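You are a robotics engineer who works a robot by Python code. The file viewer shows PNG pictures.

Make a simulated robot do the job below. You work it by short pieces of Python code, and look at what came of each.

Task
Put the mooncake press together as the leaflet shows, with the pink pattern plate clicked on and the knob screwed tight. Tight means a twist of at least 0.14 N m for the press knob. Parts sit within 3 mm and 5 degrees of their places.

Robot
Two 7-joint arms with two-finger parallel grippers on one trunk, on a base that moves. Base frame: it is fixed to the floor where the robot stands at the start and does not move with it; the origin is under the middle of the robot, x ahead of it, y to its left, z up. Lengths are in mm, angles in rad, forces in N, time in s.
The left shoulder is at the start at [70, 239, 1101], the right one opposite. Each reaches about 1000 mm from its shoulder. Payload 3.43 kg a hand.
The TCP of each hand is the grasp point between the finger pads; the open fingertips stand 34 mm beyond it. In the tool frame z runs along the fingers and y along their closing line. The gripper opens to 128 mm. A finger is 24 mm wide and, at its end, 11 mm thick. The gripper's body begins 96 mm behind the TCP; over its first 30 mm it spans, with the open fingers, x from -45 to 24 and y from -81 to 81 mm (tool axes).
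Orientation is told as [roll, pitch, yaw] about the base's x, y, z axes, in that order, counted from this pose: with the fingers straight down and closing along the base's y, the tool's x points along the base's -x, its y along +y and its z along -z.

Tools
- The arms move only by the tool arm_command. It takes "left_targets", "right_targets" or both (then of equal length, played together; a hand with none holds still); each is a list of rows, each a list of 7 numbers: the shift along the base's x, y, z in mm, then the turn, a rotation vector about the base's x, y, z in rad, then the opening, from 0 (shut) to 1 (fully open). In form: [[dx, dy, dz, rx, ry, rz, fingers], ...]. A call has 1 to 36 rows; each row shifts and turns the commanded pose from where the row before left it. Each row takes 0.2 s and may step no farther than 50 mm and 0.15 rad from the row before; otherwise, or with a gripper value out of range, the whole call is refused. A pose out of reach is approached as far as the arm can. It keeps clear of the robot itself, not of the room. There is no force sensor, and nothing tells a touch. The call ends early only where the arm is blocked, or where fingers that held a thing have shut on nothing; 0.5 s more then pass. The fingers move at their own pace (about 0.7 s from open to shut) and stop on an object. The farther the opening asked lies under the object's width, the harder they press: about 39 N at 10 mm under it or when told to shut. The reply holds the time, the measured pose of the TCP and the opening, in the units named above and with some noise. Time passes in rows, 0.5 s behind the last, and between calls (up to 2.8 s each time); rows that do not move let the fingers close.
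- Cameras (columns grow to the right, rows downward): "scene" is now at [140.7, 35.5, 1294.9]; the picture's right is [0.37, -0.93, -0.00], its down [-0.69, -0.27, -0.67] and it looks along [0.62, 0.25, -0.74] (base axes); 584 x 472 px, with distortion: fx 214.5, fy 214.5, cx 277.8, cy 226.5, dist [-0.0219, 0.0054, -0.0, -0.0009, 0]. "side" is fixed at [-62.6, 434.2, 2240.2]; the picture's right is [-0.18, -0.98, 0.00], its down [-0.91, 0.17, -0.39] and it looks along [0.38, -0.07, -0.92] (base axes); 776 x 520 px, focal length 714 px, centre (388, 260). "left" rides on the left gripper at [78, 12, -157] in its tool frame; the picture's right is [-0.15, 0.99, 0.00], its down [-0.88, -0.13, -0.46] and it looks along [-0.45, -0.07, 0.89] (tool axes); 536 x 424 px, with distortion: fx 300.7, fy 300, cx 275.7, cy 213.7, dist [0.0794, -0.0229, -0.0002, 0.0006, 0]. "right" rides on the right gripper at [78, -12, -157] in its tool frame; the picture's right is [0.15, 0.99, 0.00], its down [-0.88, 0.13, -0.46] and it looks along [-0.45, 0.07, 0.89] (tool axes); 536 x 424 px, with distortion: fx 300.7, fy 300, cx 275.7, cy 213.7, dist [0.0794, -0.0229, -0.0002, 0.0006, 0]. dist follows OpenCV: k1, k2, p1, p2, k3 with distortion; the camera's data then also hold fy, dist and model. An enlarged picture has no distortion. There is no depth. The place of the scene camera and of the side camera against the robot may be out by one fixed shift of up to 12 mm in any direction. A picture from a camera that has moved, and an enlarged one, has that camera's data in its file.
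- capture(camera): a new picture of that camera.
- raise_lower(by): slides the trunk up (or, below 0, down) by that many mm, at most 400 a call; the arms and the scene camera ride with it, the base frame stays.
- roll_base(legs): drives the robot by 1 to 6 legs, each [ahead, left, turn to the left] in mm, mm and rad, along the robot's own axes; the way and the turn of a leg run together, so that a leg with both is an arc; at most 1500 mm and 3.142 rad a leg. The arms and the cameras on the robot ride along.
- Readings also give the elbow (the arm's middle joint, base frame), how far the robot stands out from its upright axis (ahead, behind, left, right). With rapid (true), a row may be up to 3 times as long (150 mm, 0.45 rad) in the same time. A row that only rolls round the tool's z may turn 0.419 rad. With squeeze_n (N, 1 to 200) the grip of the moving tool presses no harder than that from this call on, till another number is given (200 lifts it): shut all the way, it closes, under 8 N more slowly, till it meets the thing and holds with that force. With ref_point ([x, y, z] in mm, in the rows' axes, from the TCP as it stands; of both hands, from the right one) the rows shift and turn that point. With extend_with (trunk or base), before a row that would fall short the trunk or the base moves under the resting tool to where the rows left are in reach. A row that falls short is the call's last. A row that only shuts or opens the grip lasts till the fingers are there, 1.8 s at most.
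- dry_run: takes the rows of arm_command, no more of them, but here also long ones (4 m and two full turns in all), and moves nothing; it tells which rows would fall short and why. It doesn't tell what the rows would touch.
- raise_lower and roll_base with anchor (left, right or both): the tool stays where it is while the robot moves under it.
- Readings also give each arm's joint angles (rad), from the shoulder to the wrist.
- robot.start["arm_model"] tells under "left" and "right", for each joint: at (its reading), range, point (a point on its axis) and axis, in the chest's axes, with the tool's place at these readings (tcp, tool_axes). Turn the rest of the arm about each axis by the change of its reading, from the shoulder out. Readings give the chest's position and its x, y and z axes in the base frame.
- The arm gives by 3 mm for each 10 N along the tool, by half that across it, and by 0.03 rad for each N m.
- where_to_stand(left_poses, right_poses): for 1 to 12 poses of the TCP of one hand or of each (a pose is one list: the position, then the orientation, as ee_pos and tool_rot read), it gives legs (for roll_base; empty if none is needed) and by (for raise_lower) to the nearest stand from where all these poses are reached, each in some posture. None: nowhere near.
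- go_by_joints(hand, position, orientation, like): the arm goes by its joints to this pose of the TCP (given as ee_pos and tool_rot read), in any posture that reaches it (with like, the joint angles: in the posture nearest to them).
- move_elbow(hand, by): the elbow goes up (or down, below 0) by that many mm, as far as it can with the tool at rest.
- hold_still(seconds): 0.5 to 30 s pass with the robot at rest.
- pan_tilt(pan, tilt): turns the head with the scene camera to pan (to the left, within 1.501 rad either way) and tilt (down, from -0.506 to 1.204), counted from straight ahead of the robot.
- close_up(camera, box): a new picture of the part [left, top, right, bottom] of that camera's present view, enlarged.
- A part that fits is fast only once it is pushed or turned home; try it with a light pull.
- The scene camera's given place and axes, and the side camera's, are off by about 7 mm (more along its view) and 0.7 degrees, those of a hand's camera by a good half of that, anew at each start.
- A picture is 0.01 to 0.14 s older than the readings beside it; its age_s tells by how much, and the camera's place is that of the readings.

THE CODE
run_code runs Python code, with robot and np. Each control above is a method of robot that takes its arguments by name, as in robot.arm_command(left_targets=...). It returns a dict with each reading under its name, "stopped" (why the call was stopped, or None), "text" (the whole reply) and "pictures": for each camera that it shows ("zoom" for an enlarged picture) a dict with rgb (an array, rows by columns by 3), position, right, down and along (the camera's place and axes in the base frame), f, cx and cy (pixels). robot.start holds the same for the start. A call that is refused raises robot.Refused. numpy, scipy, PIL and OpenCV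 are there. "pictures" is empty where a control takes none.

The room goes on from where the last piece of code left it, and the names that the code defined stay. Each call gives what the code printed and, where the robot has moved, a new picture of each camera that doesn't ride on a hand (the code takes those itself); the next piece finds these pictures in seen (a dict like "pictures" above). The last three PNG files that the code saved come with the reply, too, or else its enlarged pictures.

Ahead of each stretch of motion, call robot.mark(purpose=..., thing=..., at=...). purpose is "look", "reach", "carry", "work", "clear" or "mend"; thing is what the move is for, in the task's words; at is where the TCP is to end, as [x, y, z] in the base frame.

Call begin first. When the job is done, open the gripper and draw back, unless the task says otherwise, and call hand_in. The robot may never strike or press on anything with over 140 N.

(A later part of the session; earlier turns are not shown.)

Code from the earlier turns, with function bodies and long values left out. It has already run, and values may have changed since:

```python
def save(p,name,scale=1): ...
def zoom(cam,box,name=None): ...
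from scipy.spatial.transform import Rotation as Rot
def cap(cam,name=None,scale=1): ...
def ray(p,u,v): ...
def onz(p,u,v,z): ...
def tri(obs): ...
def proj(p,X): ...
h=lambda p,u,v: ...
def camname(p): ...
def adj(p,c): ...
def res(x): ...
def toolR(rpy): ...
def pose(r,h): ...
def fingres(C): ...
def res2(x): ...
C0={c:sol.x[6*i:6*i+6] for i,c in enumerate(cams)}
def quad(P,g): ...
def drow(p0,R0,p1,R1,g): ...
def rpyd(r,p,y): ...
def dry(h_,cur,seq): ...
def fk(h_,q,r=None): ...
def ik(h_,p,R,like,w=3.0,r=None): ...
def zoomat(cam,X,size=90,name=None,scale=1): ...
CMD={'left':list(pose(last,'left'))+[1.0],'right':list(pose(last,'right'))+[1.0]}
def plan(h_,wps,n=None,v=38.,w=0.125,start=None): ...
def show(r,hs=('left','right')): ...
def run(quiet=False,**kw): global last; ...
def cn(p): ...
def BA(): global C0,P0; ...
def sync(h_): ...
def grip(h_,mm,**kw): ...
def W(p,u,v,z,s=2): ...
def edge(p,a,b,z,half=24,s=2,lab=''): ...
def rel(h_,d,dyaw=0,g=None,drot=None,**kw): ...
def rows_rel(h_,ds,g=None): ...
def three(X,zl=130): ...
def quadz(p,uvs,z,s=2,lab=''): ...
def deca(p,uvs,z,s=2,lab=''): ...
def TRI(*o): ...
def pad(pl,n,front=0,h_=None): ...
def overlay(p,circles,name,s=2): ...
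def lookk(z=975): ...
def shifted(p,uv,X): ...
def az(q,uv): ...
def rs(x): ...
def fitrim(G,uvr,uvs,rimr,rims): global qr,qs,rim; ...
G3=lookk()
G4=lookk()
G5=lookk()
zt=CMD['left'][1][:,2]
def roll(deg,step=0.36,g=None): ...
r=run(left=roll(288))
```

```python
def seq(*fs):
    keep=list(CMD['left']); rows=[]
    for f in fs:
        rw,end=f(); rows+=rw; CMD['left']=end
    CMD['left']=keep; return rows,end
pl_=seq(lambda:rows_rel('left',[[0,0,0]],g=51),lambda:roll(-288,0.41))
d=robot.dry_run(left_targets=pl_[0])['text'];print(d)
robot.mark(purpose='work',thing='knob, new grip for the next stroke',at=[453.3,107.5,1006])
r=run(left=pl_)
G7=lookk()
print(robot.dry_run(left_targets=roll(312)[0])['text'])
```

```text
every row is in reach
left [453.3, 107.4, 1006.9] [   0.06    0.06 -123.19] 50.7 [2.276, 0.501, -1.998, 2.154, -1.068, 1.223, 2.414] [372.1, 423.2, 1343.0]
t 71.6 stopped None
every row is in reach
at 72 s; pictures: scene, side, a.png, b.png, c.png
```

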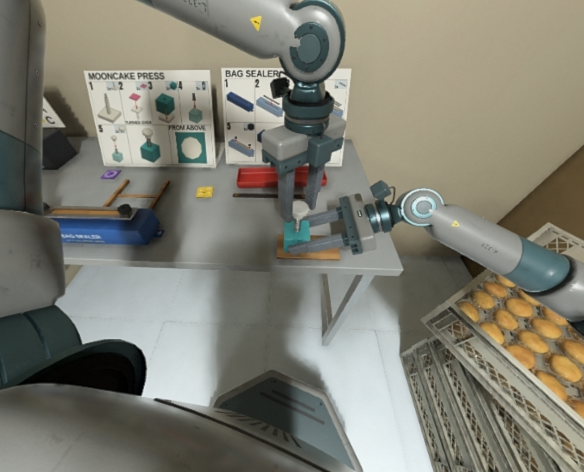

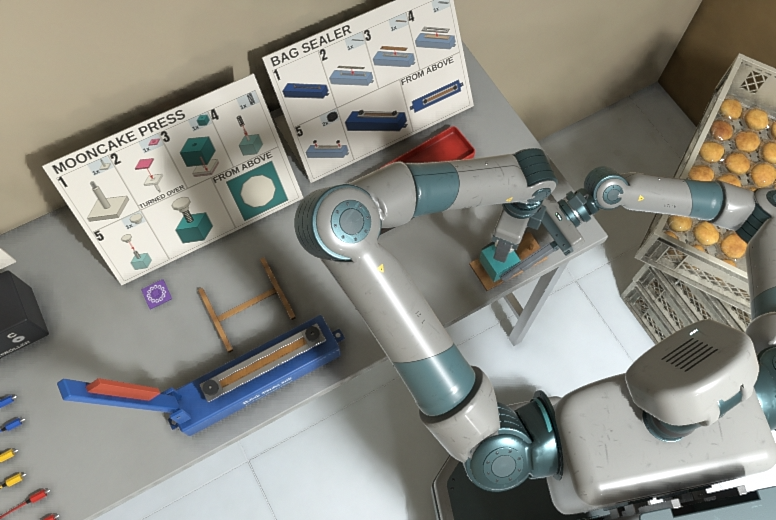

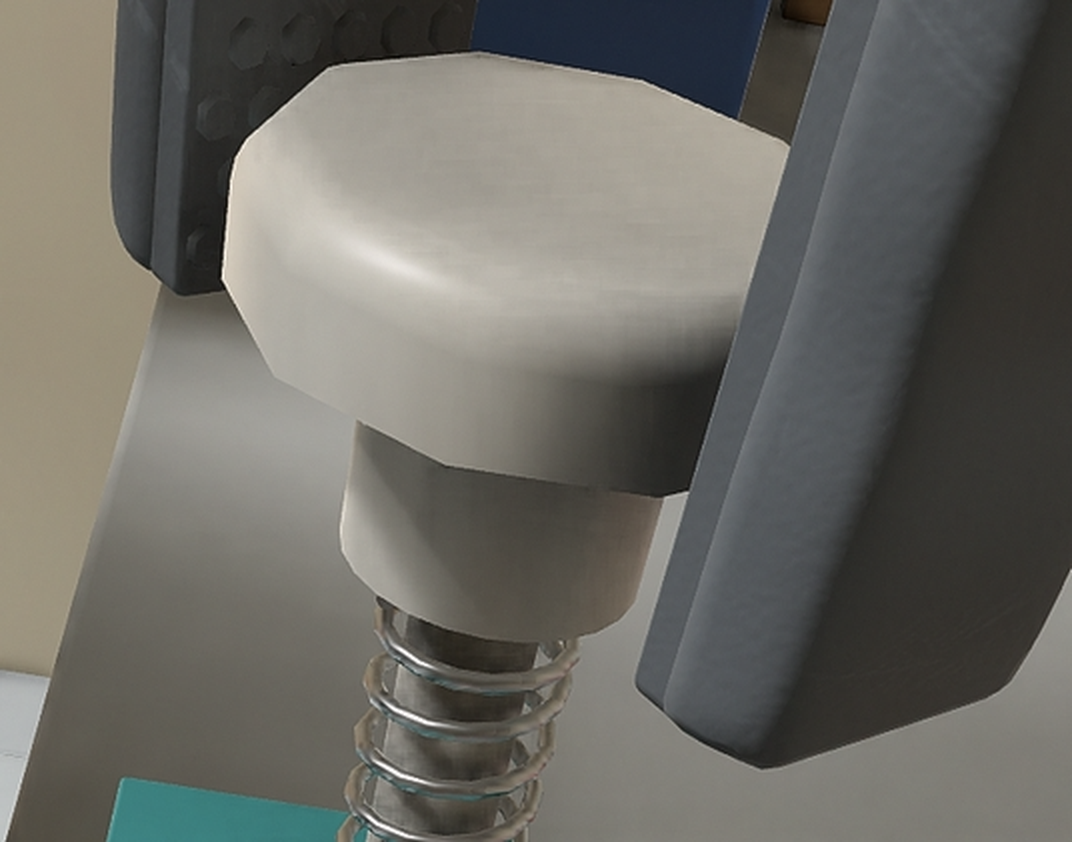

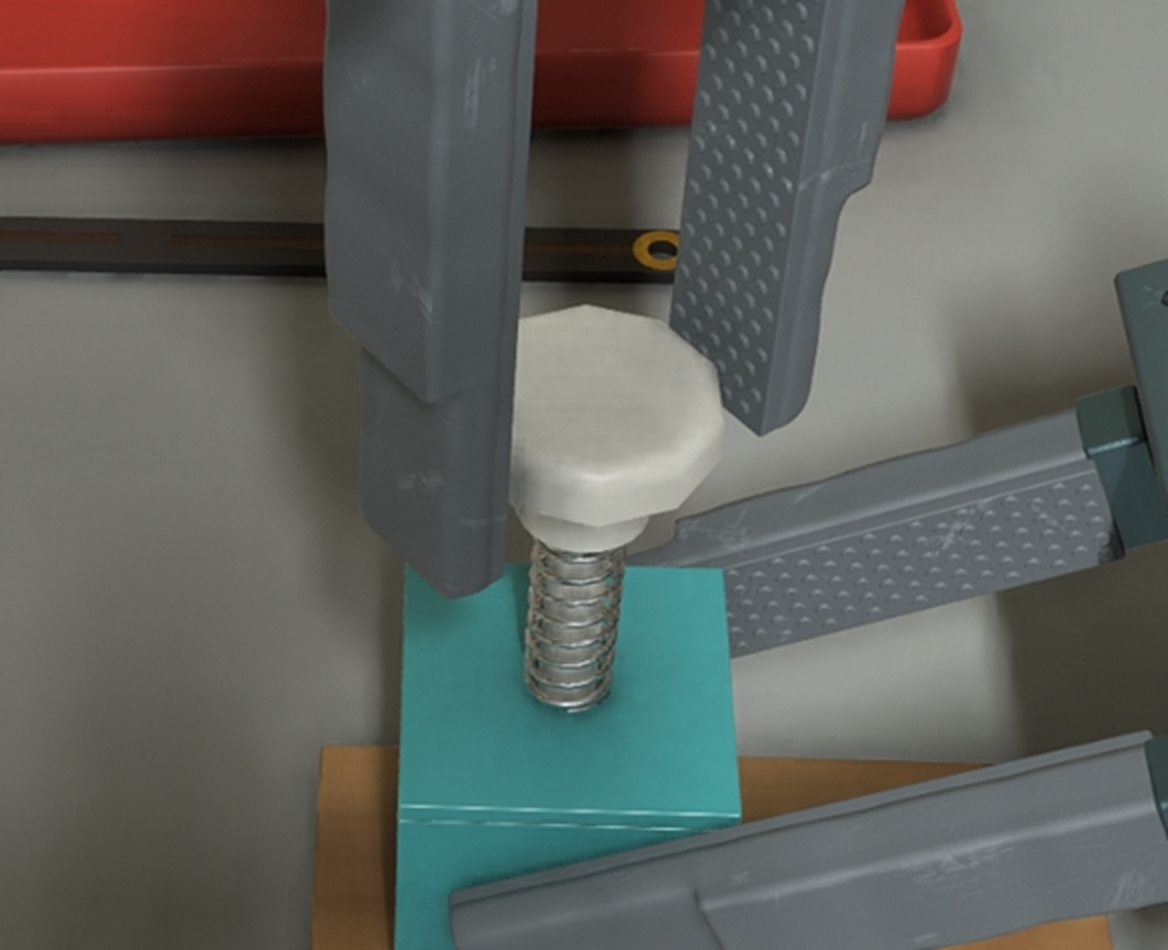

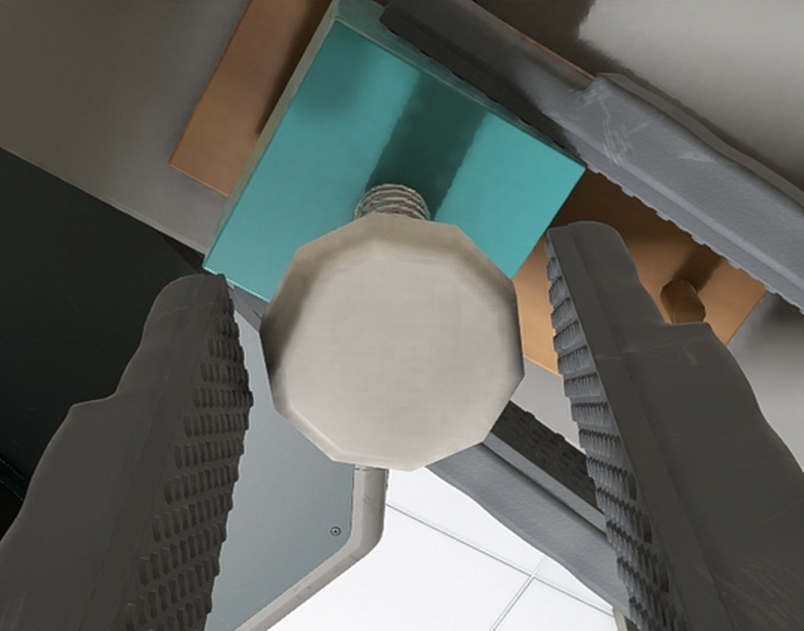

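```python
def delta(Ga,dr,ds):
    X=np.array([454,108,984.]);J=[]
    for p in Ga[:2]:
        q=adj(p,C0[cn(p)]); J.append(np.stack([(proj(q,X+e)[0]-proj(q,X)[0])*2 for e in np.eye(3)],1))
    J=np.vstack(J); b=np.array(list(dr)+list(ds),float); x=np.linalg.lstsq(J,b,rcond=None)[0]; print('moved',x.round(2),'res',(J@x-b).round(1)); return x
delta(G7,(-14.5,9.5),(1.5,7.5))
MC=np.array([[-0.146,0.989,0],[-0.881,-0.130,-0.455],[-0.450,-0.066,0.891]]).T; MP=np.array([77.7,11.8,-157.6])
def toolcam(p):
    q=dict(p); q['position']=MP; q['right'],q['down'],q['along']=MC.T; return adj(q,C0['left'])
def intool(p,uvs,z,s=1.5):
    q=toolcam(p); return np.array([onz(q,(u+.5)/s-.5,(v+.5)/s-.5,z) for u,v in uvs])
def knob_in_hand(p,uvs,fing,z,s=1.5):
    Q=intool(p,uvs,z,s); F=intool(p,fing,34,s).mean(0)-[11.8,0,0]; d=Q-Q.mean(0)
    ph=np.degrees(np.angle(np.exp(10j*np.arctan2(d[:,1],d[:,0])).mean()))/10
    print('knob off axis',(Q.mean(0)-F)[:2].round(2),'turn',round(ph,1)); return (Q.mean(0)-F)[:2]
knob_in_hand(G5[2],[(383,203),(468,217),(524,275),(532,364),(492,429),(417,460),(339,448),(285,399),(271,324),(308,239)],[(266,276),(521,241)],26.7)
ko=knob_in_hand(G7[2],[(372,211),(458,225),(515,284),(525,372),(484,440),(408,471),(330,460),(275,411),(259,334),(296,248)],[(224,274),(546,229)],25.6)
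print('base offset',CMD['left'][1][:,:2]@ko)
```

```text
moved [-0.69 -0.47 -0.61] res [-0.3  0.2 -0.2 -1. ]
knob off axis [ 0.91 -0.1 ] turn -0.2
knob off axis [-1.34 -0.53] turn -0.6
base offset [-1.186 -0.828  0.   ]
at 72 s; pictures: none, as the robot has not moved
```

```python
def stroke(deg,feed=1.0,xy=(0,0)):
    return seq(lambda:rows_rel('left',[[0,0,0]],g=0),lambda:rows_rel('left',[[xy[0],xy[1],-feed,0,0,-np.radians(6)]]),lambda:roll(deg-6,0.38))
def rewind(deg): return seq(lambda:rows_rel('left',[[0,0,0]],g=51),lambda:roll(-deg,0.41))
robot.mark(purpose='work',thing='knob, screw it on',at=[453,107.3,1005])
r=run(left=stroke(312,1.2,(-0.3,-0.2))); show(r,('right',)); print(CMD['left'][0])
G8=lookk()
print(robot.dry_run(left_targets=rewind(324)[0])['text'])
```

```text
left [453.6, 107.0, 1004.3] [  0.11   0.29 -75.63] 40.9 [1.709, 0.536, -1.3, 2.155, -1.283, 1.789, -2.801] [446.7, 431.9, 1161.7]
t 76.4 stopped None
right [458.5, 92.7, 900.3] [  0.4   66.12 -71.1 ] 56.5 [1.129, 0.541, -1.285, 1.977, -1.189, 0.799, -0.785] [422.8, -431.0, 947.3]
t 76.4 stopped None
[ 453.   107.3 1004.8]
every row is in reach
at 76 s; pictures: scene, side, a.png, b.png, c.png
```

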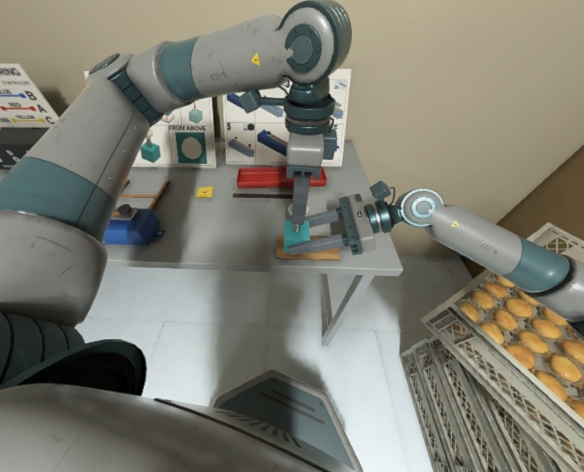

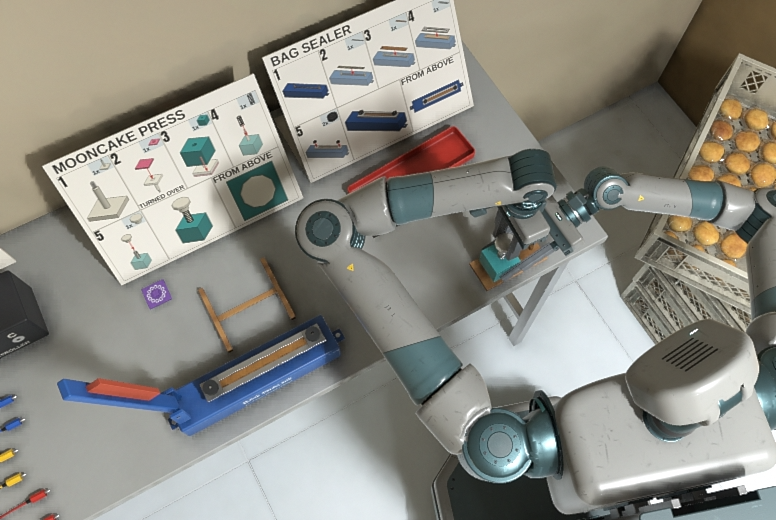

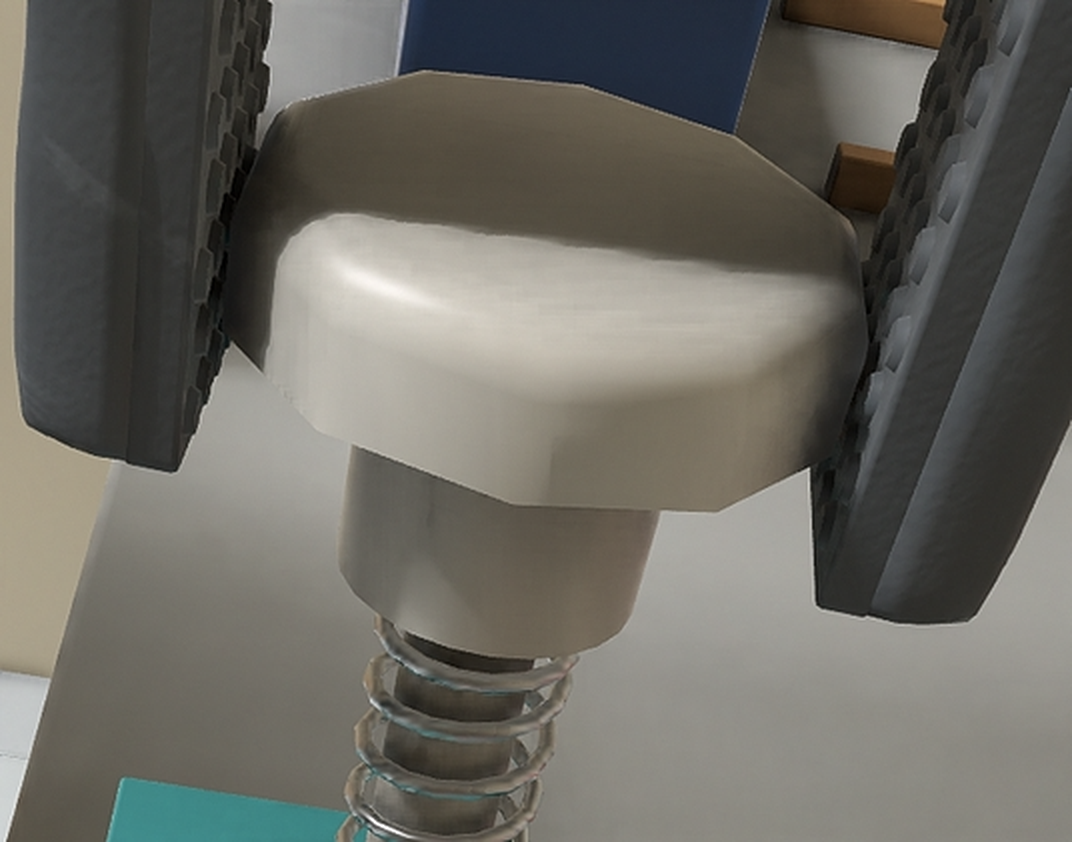

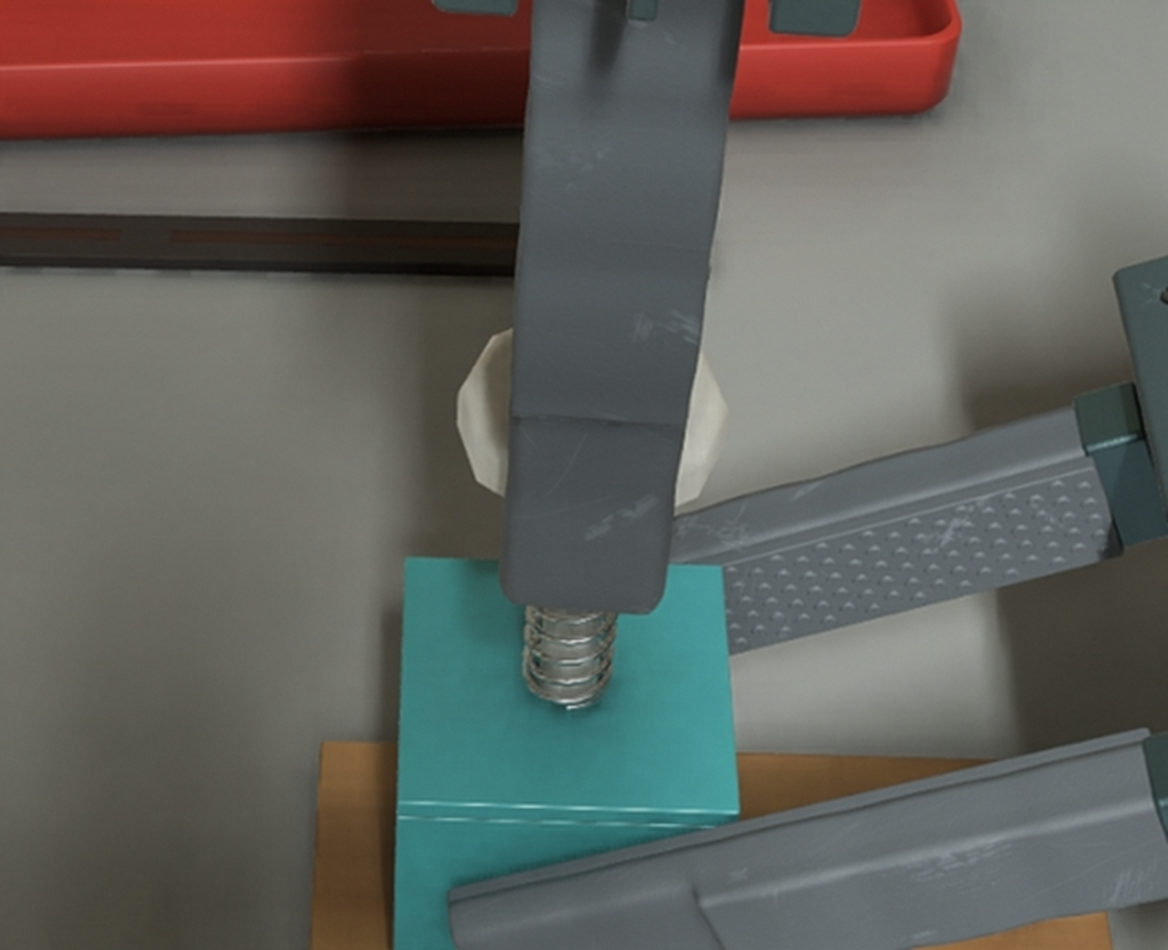

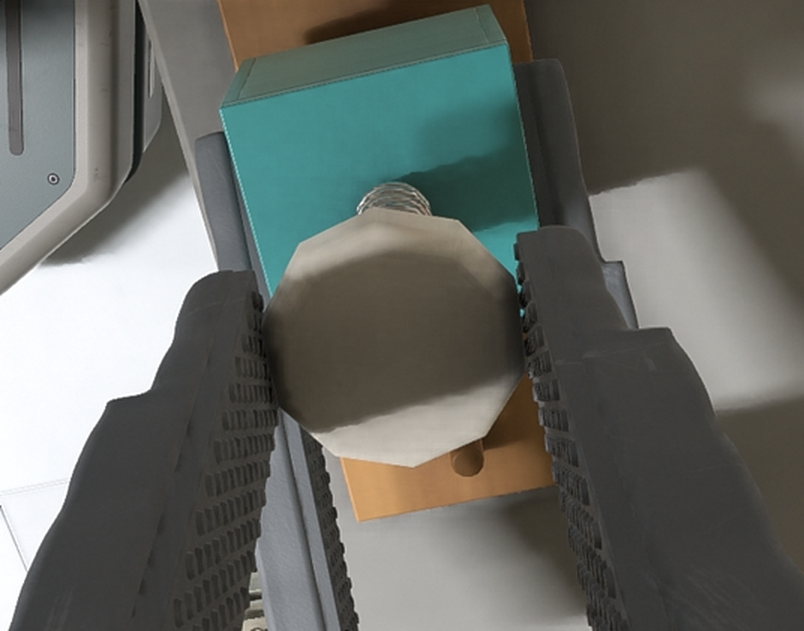

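```python
robot.mark(purpose='work',thing='knob, new grip and next stroke',at=[453,107.3,1004])
r=run(left=rewind(324))
G9=[zoomat('right',[454,110,975],170),zoomat('scene',[454,109,967],90),zoomat('left',[454,109,975],190)]
if not r['stopped']:
    r=run(left=stroke(324,1.0)); show(r,('right',)); print(CMD['left'][0])
G10=lookk(); save(G9[0],'b.png',2)
```

```text
left [453.2, 107.2, 1004.0] [   0.17   -0.23 -111.27] 51.0 [2.297, 0.494, -2.025, 2.157, -1.056, 1.196, 2.613] [368.6, 418.5, 1350.8]
t 80.4 stopped None
left [453.5, 106.9, 1004.7] [  0.17   0.11 -75.86] 41.2 [1.712, 0.539, -1.306, 2.159, -1.285, 1.782, -2.803] [448.5, 437.1, 1165.1]
t 85.2 stopped None
right [458.3, 93.2, 900.2] [  0.52  66.06 -70.93] 56.5 [1.133, 0.541, -1.285, 1.979, -1.19, 0.799, -0.782] [422.8, -431.0, 947.3]
t 85.2 stopped None
[ 453.   107.3 1003.8]
at 85 s; pictures: scene, side, a.png, c.png, b.png
```

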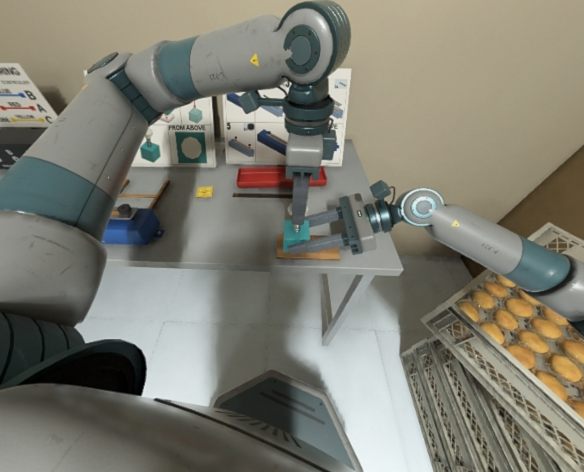

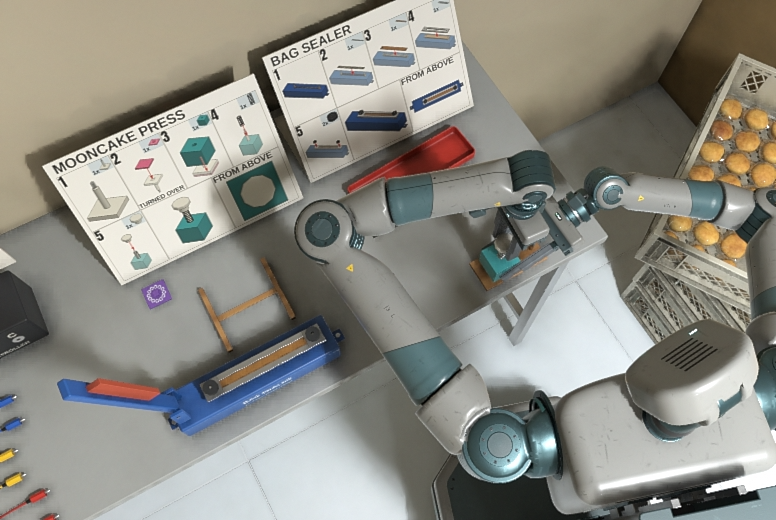

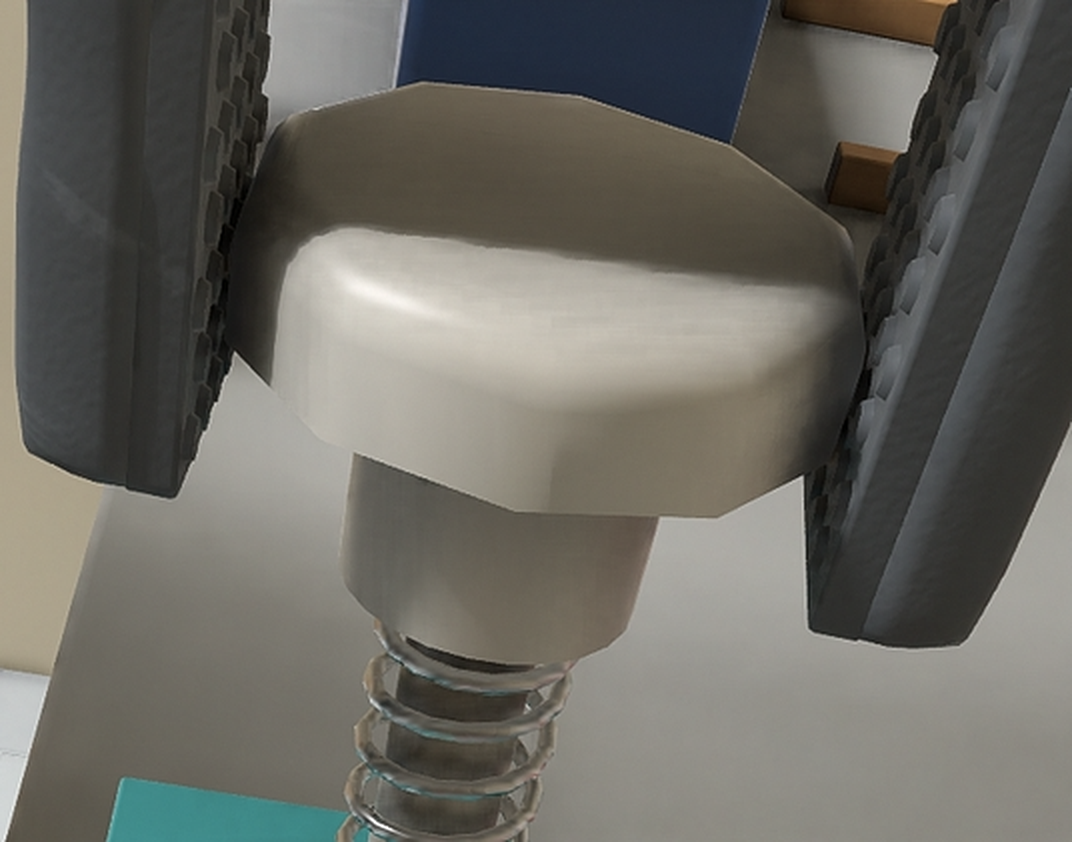

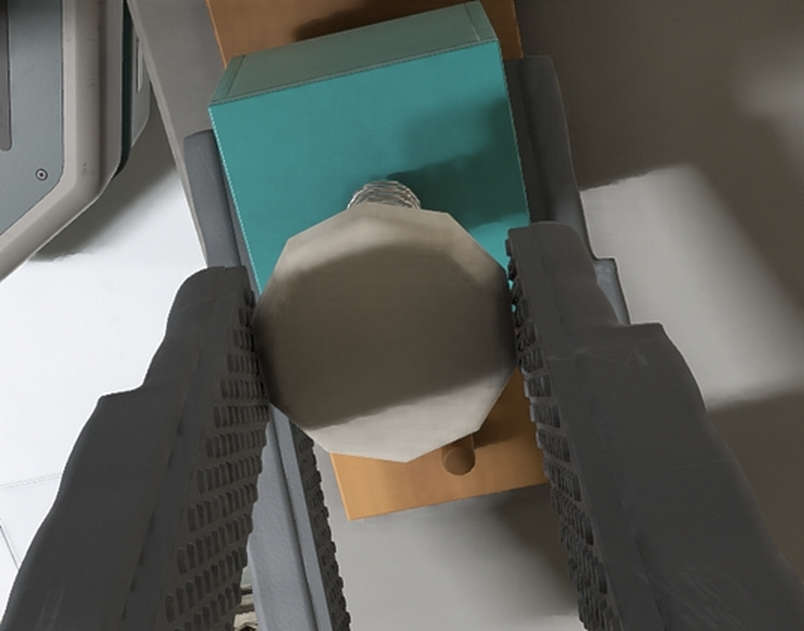

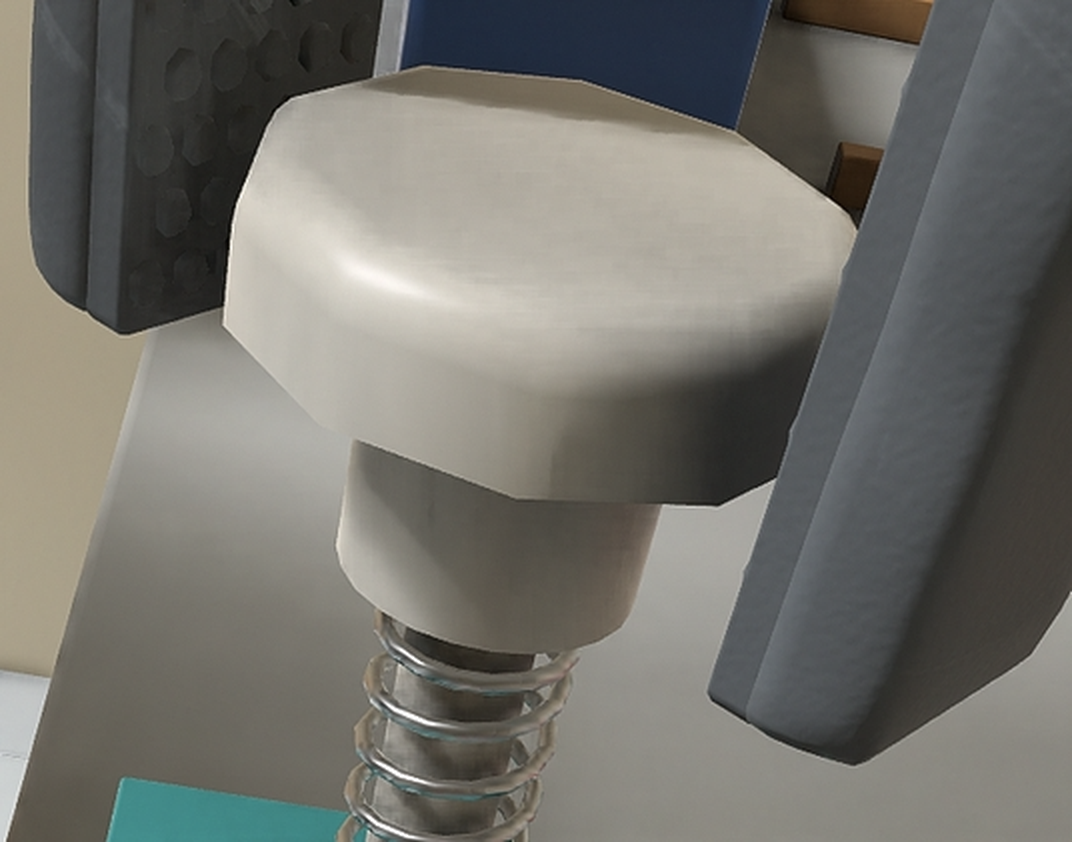

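```python
r=run(left=rewind(324))
G11=lookk(); save(G9[1],'c.png',2)
```

```text
left [452.4, 107.9, 1004.1] [  -0.06   -0.23 -111.78] 51.0 [2.295, 0.494, -2.023, 2.157, -1.056, 1.197, 2.608] [369.1, 419.9, 1348.7]
t 89.1 stopped None
at 89 s; pictures: scene, side, a.png, b.png, c.png
```

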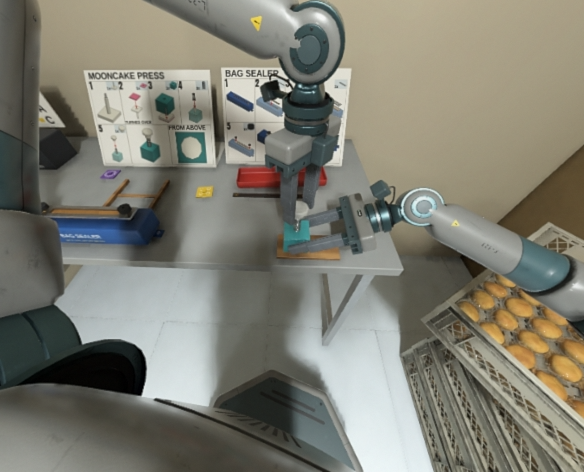

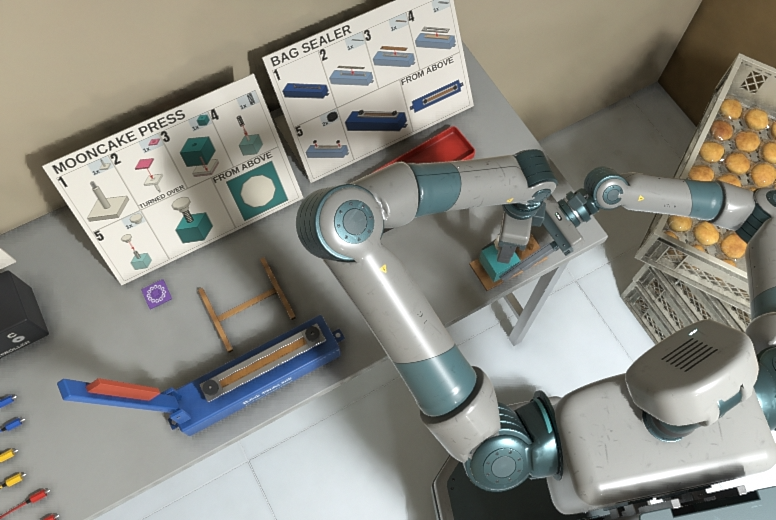

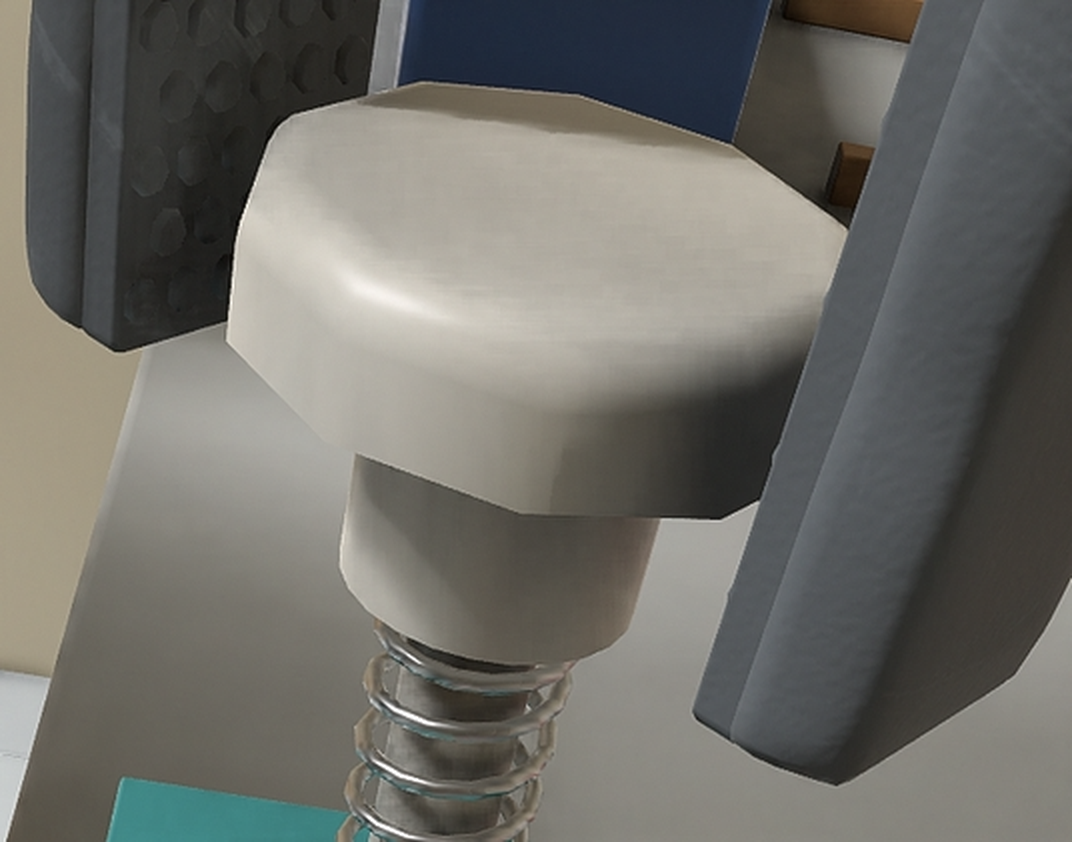

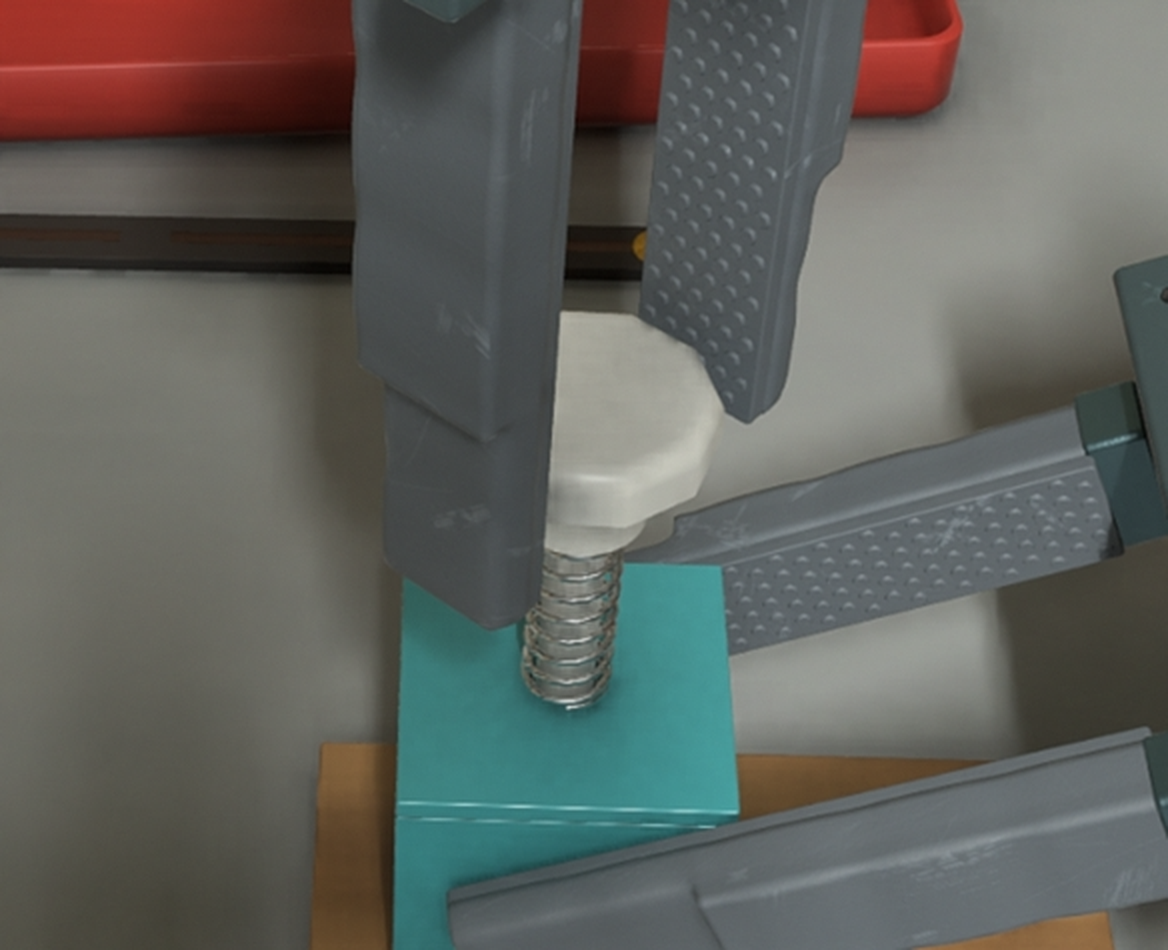

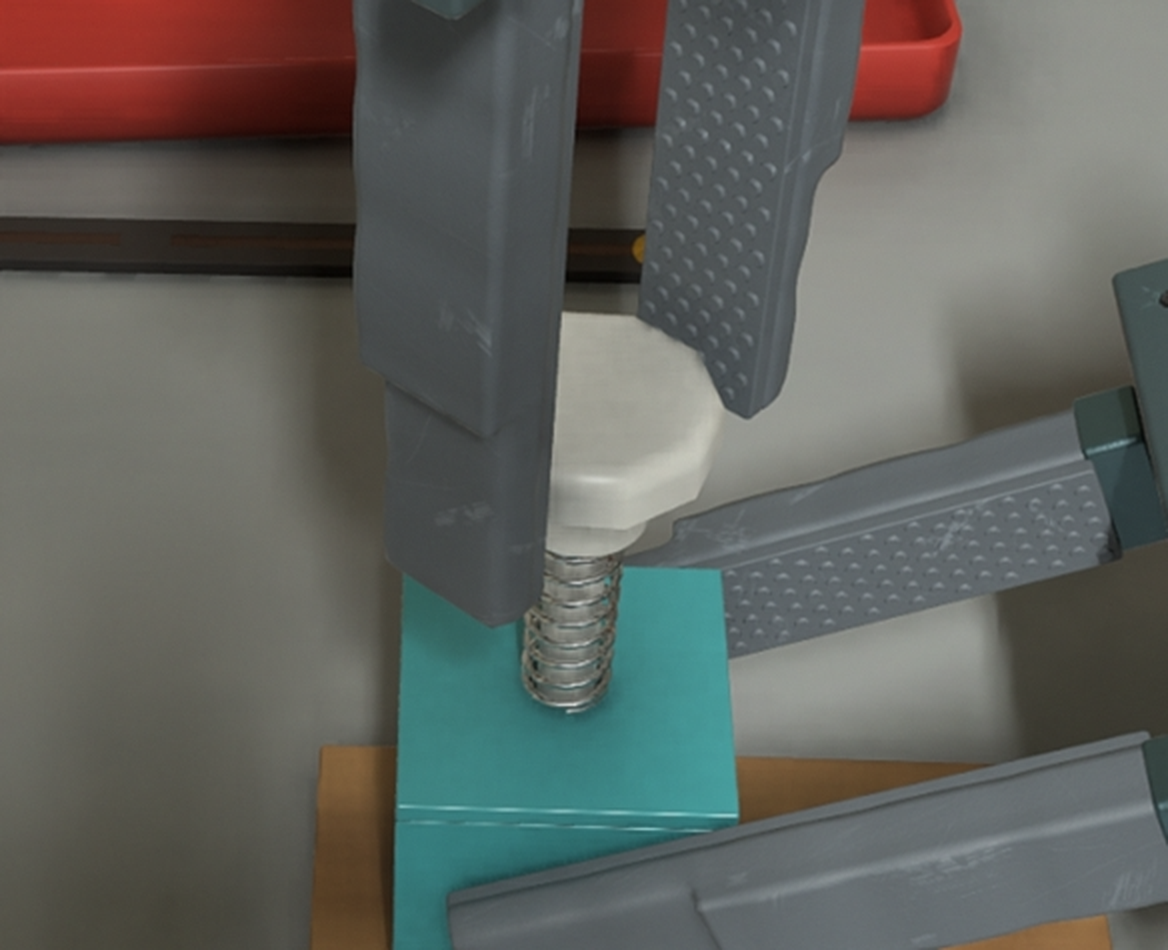

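```python
delta(G11,(-13,43),(1,15)); delta(G11,(0,15),(0,3.5))
r=run(left=stroke(324,0.6)); show(r,('right',)); print(CMD['left'][0])
G12=lookk()
```

```text
moved [-0.19 -0.33 -2.49] res [-0.6  0.4 -0.3 -1.8]
moved [ 0.19  0.01 -0.83] res [-0.1  0.1 -0.1 -0.3]
left [453.5, 108.2, 1003.0] [  0.     0.11 -75.86] 40.8 [1.7, 0.538, -1.295, 2.157, -1.288, 1.791, -2.803] [446.5, 435.6, 1160.7]
t 94.1 stopped None
right [458.3, 93.1, 900.2] [  0.34  66.06 -71.05] 56.5 [1.131, 0.541, -1.286, 1.977, -1.19, 0.799, -0.784] [421.8, -427.3, 948.3]
t 94.1 stopped None
[ 453.   107.3 1003.2]
at 94 s; pictures: scene, side, a.png, b.png, c.png
```

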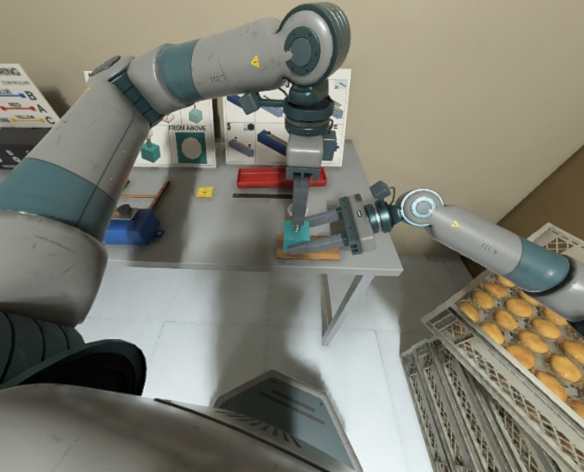

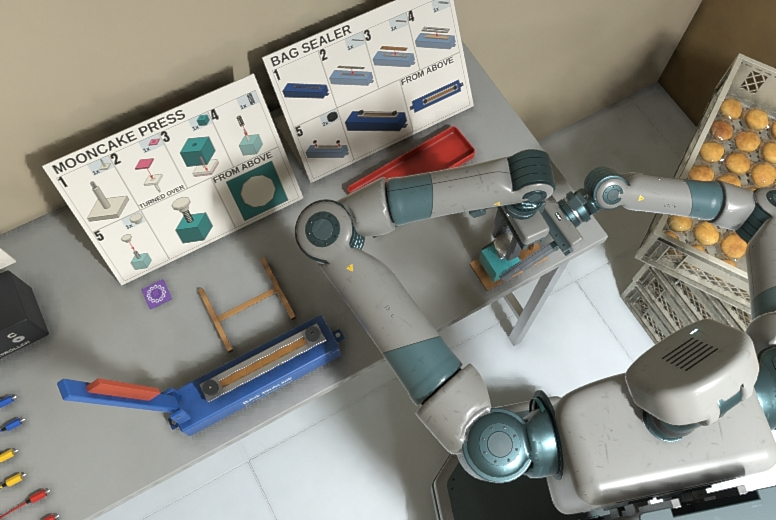

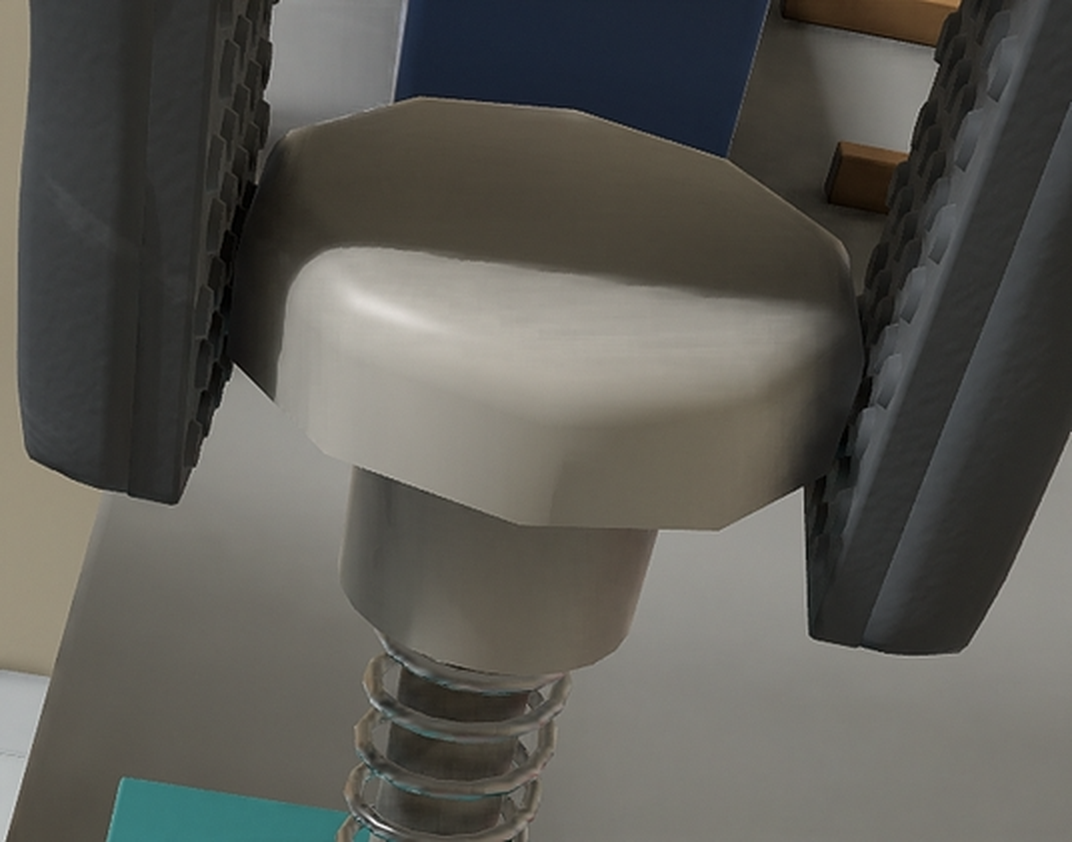

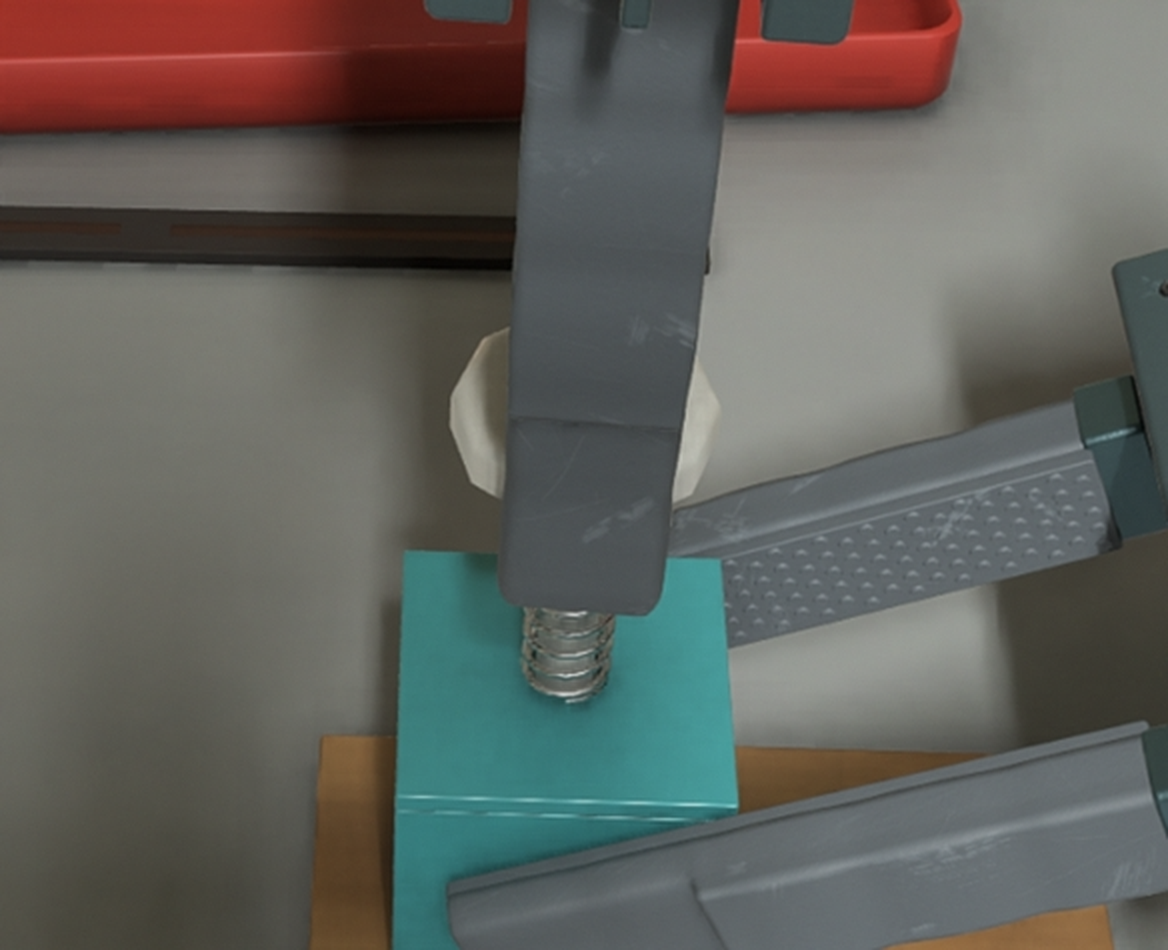

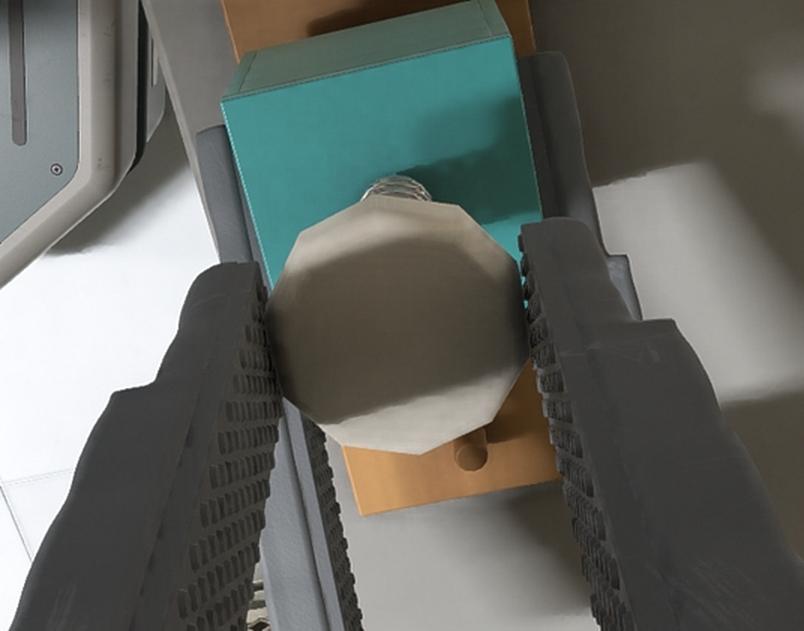

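```python
r=run(left=rewind(324))
G13=[zoomat('right',[454,110,975],170),zoomat('scene',[454,109,967],90),zoomat('left',[454,109,975],190)]
def yawerr(r):
    return np.degrees(Rot.from_matrix(pose(r,'left')[1]@CMD['left'][1].T).as_rotvec()).round(2), np.degrees(Rot.from_matrix(pose(r,'right')[1]@CMD['right'][1].T).as_rotvec()).round(2)
if not r['stopped']:
    robot.mark(purpose='work',thing='knob, screw it tight',at=[453,107.3,1002.6])
    r=run(left=stroke(165,0.6)); show(r,('right',)); print(yawerr(r))
G14=lookk()
```

```text
left [452.8, 106.5, 1003.6] [   0.29    0.06 -111.5 ] 51.1 [2.283, 0.494, -2.012, 2.159, -1.07, 1.206, 2.621] [371.6, 419.6, 1341.1]
t 98.1 stopped None
left [451.9, 107.1, 1004.3] [ 0.   -0.29 83.37] 40.7 [1.955, 0.562, -1.604, 2.161, -1.213, 1.539, -0.105] [420.0, 444.5, 1242.1]
t 101.5 stopped None
right [458.2, 93.0, 902.6] [  0.63  66.35 -70.7 ] 56.5 [1.129, 0.543, -1.283, 1.981, -1.19, 0.798, -0.784] [424.8, -431.1, 945.6]
t 101.5 stopped None
(array([ 0.28, -0.03, -0.18]), array([ 0.41, -0.13,  0.12]))
at 101 s; pictures: scene, side, a.png, b.png, c.png
```

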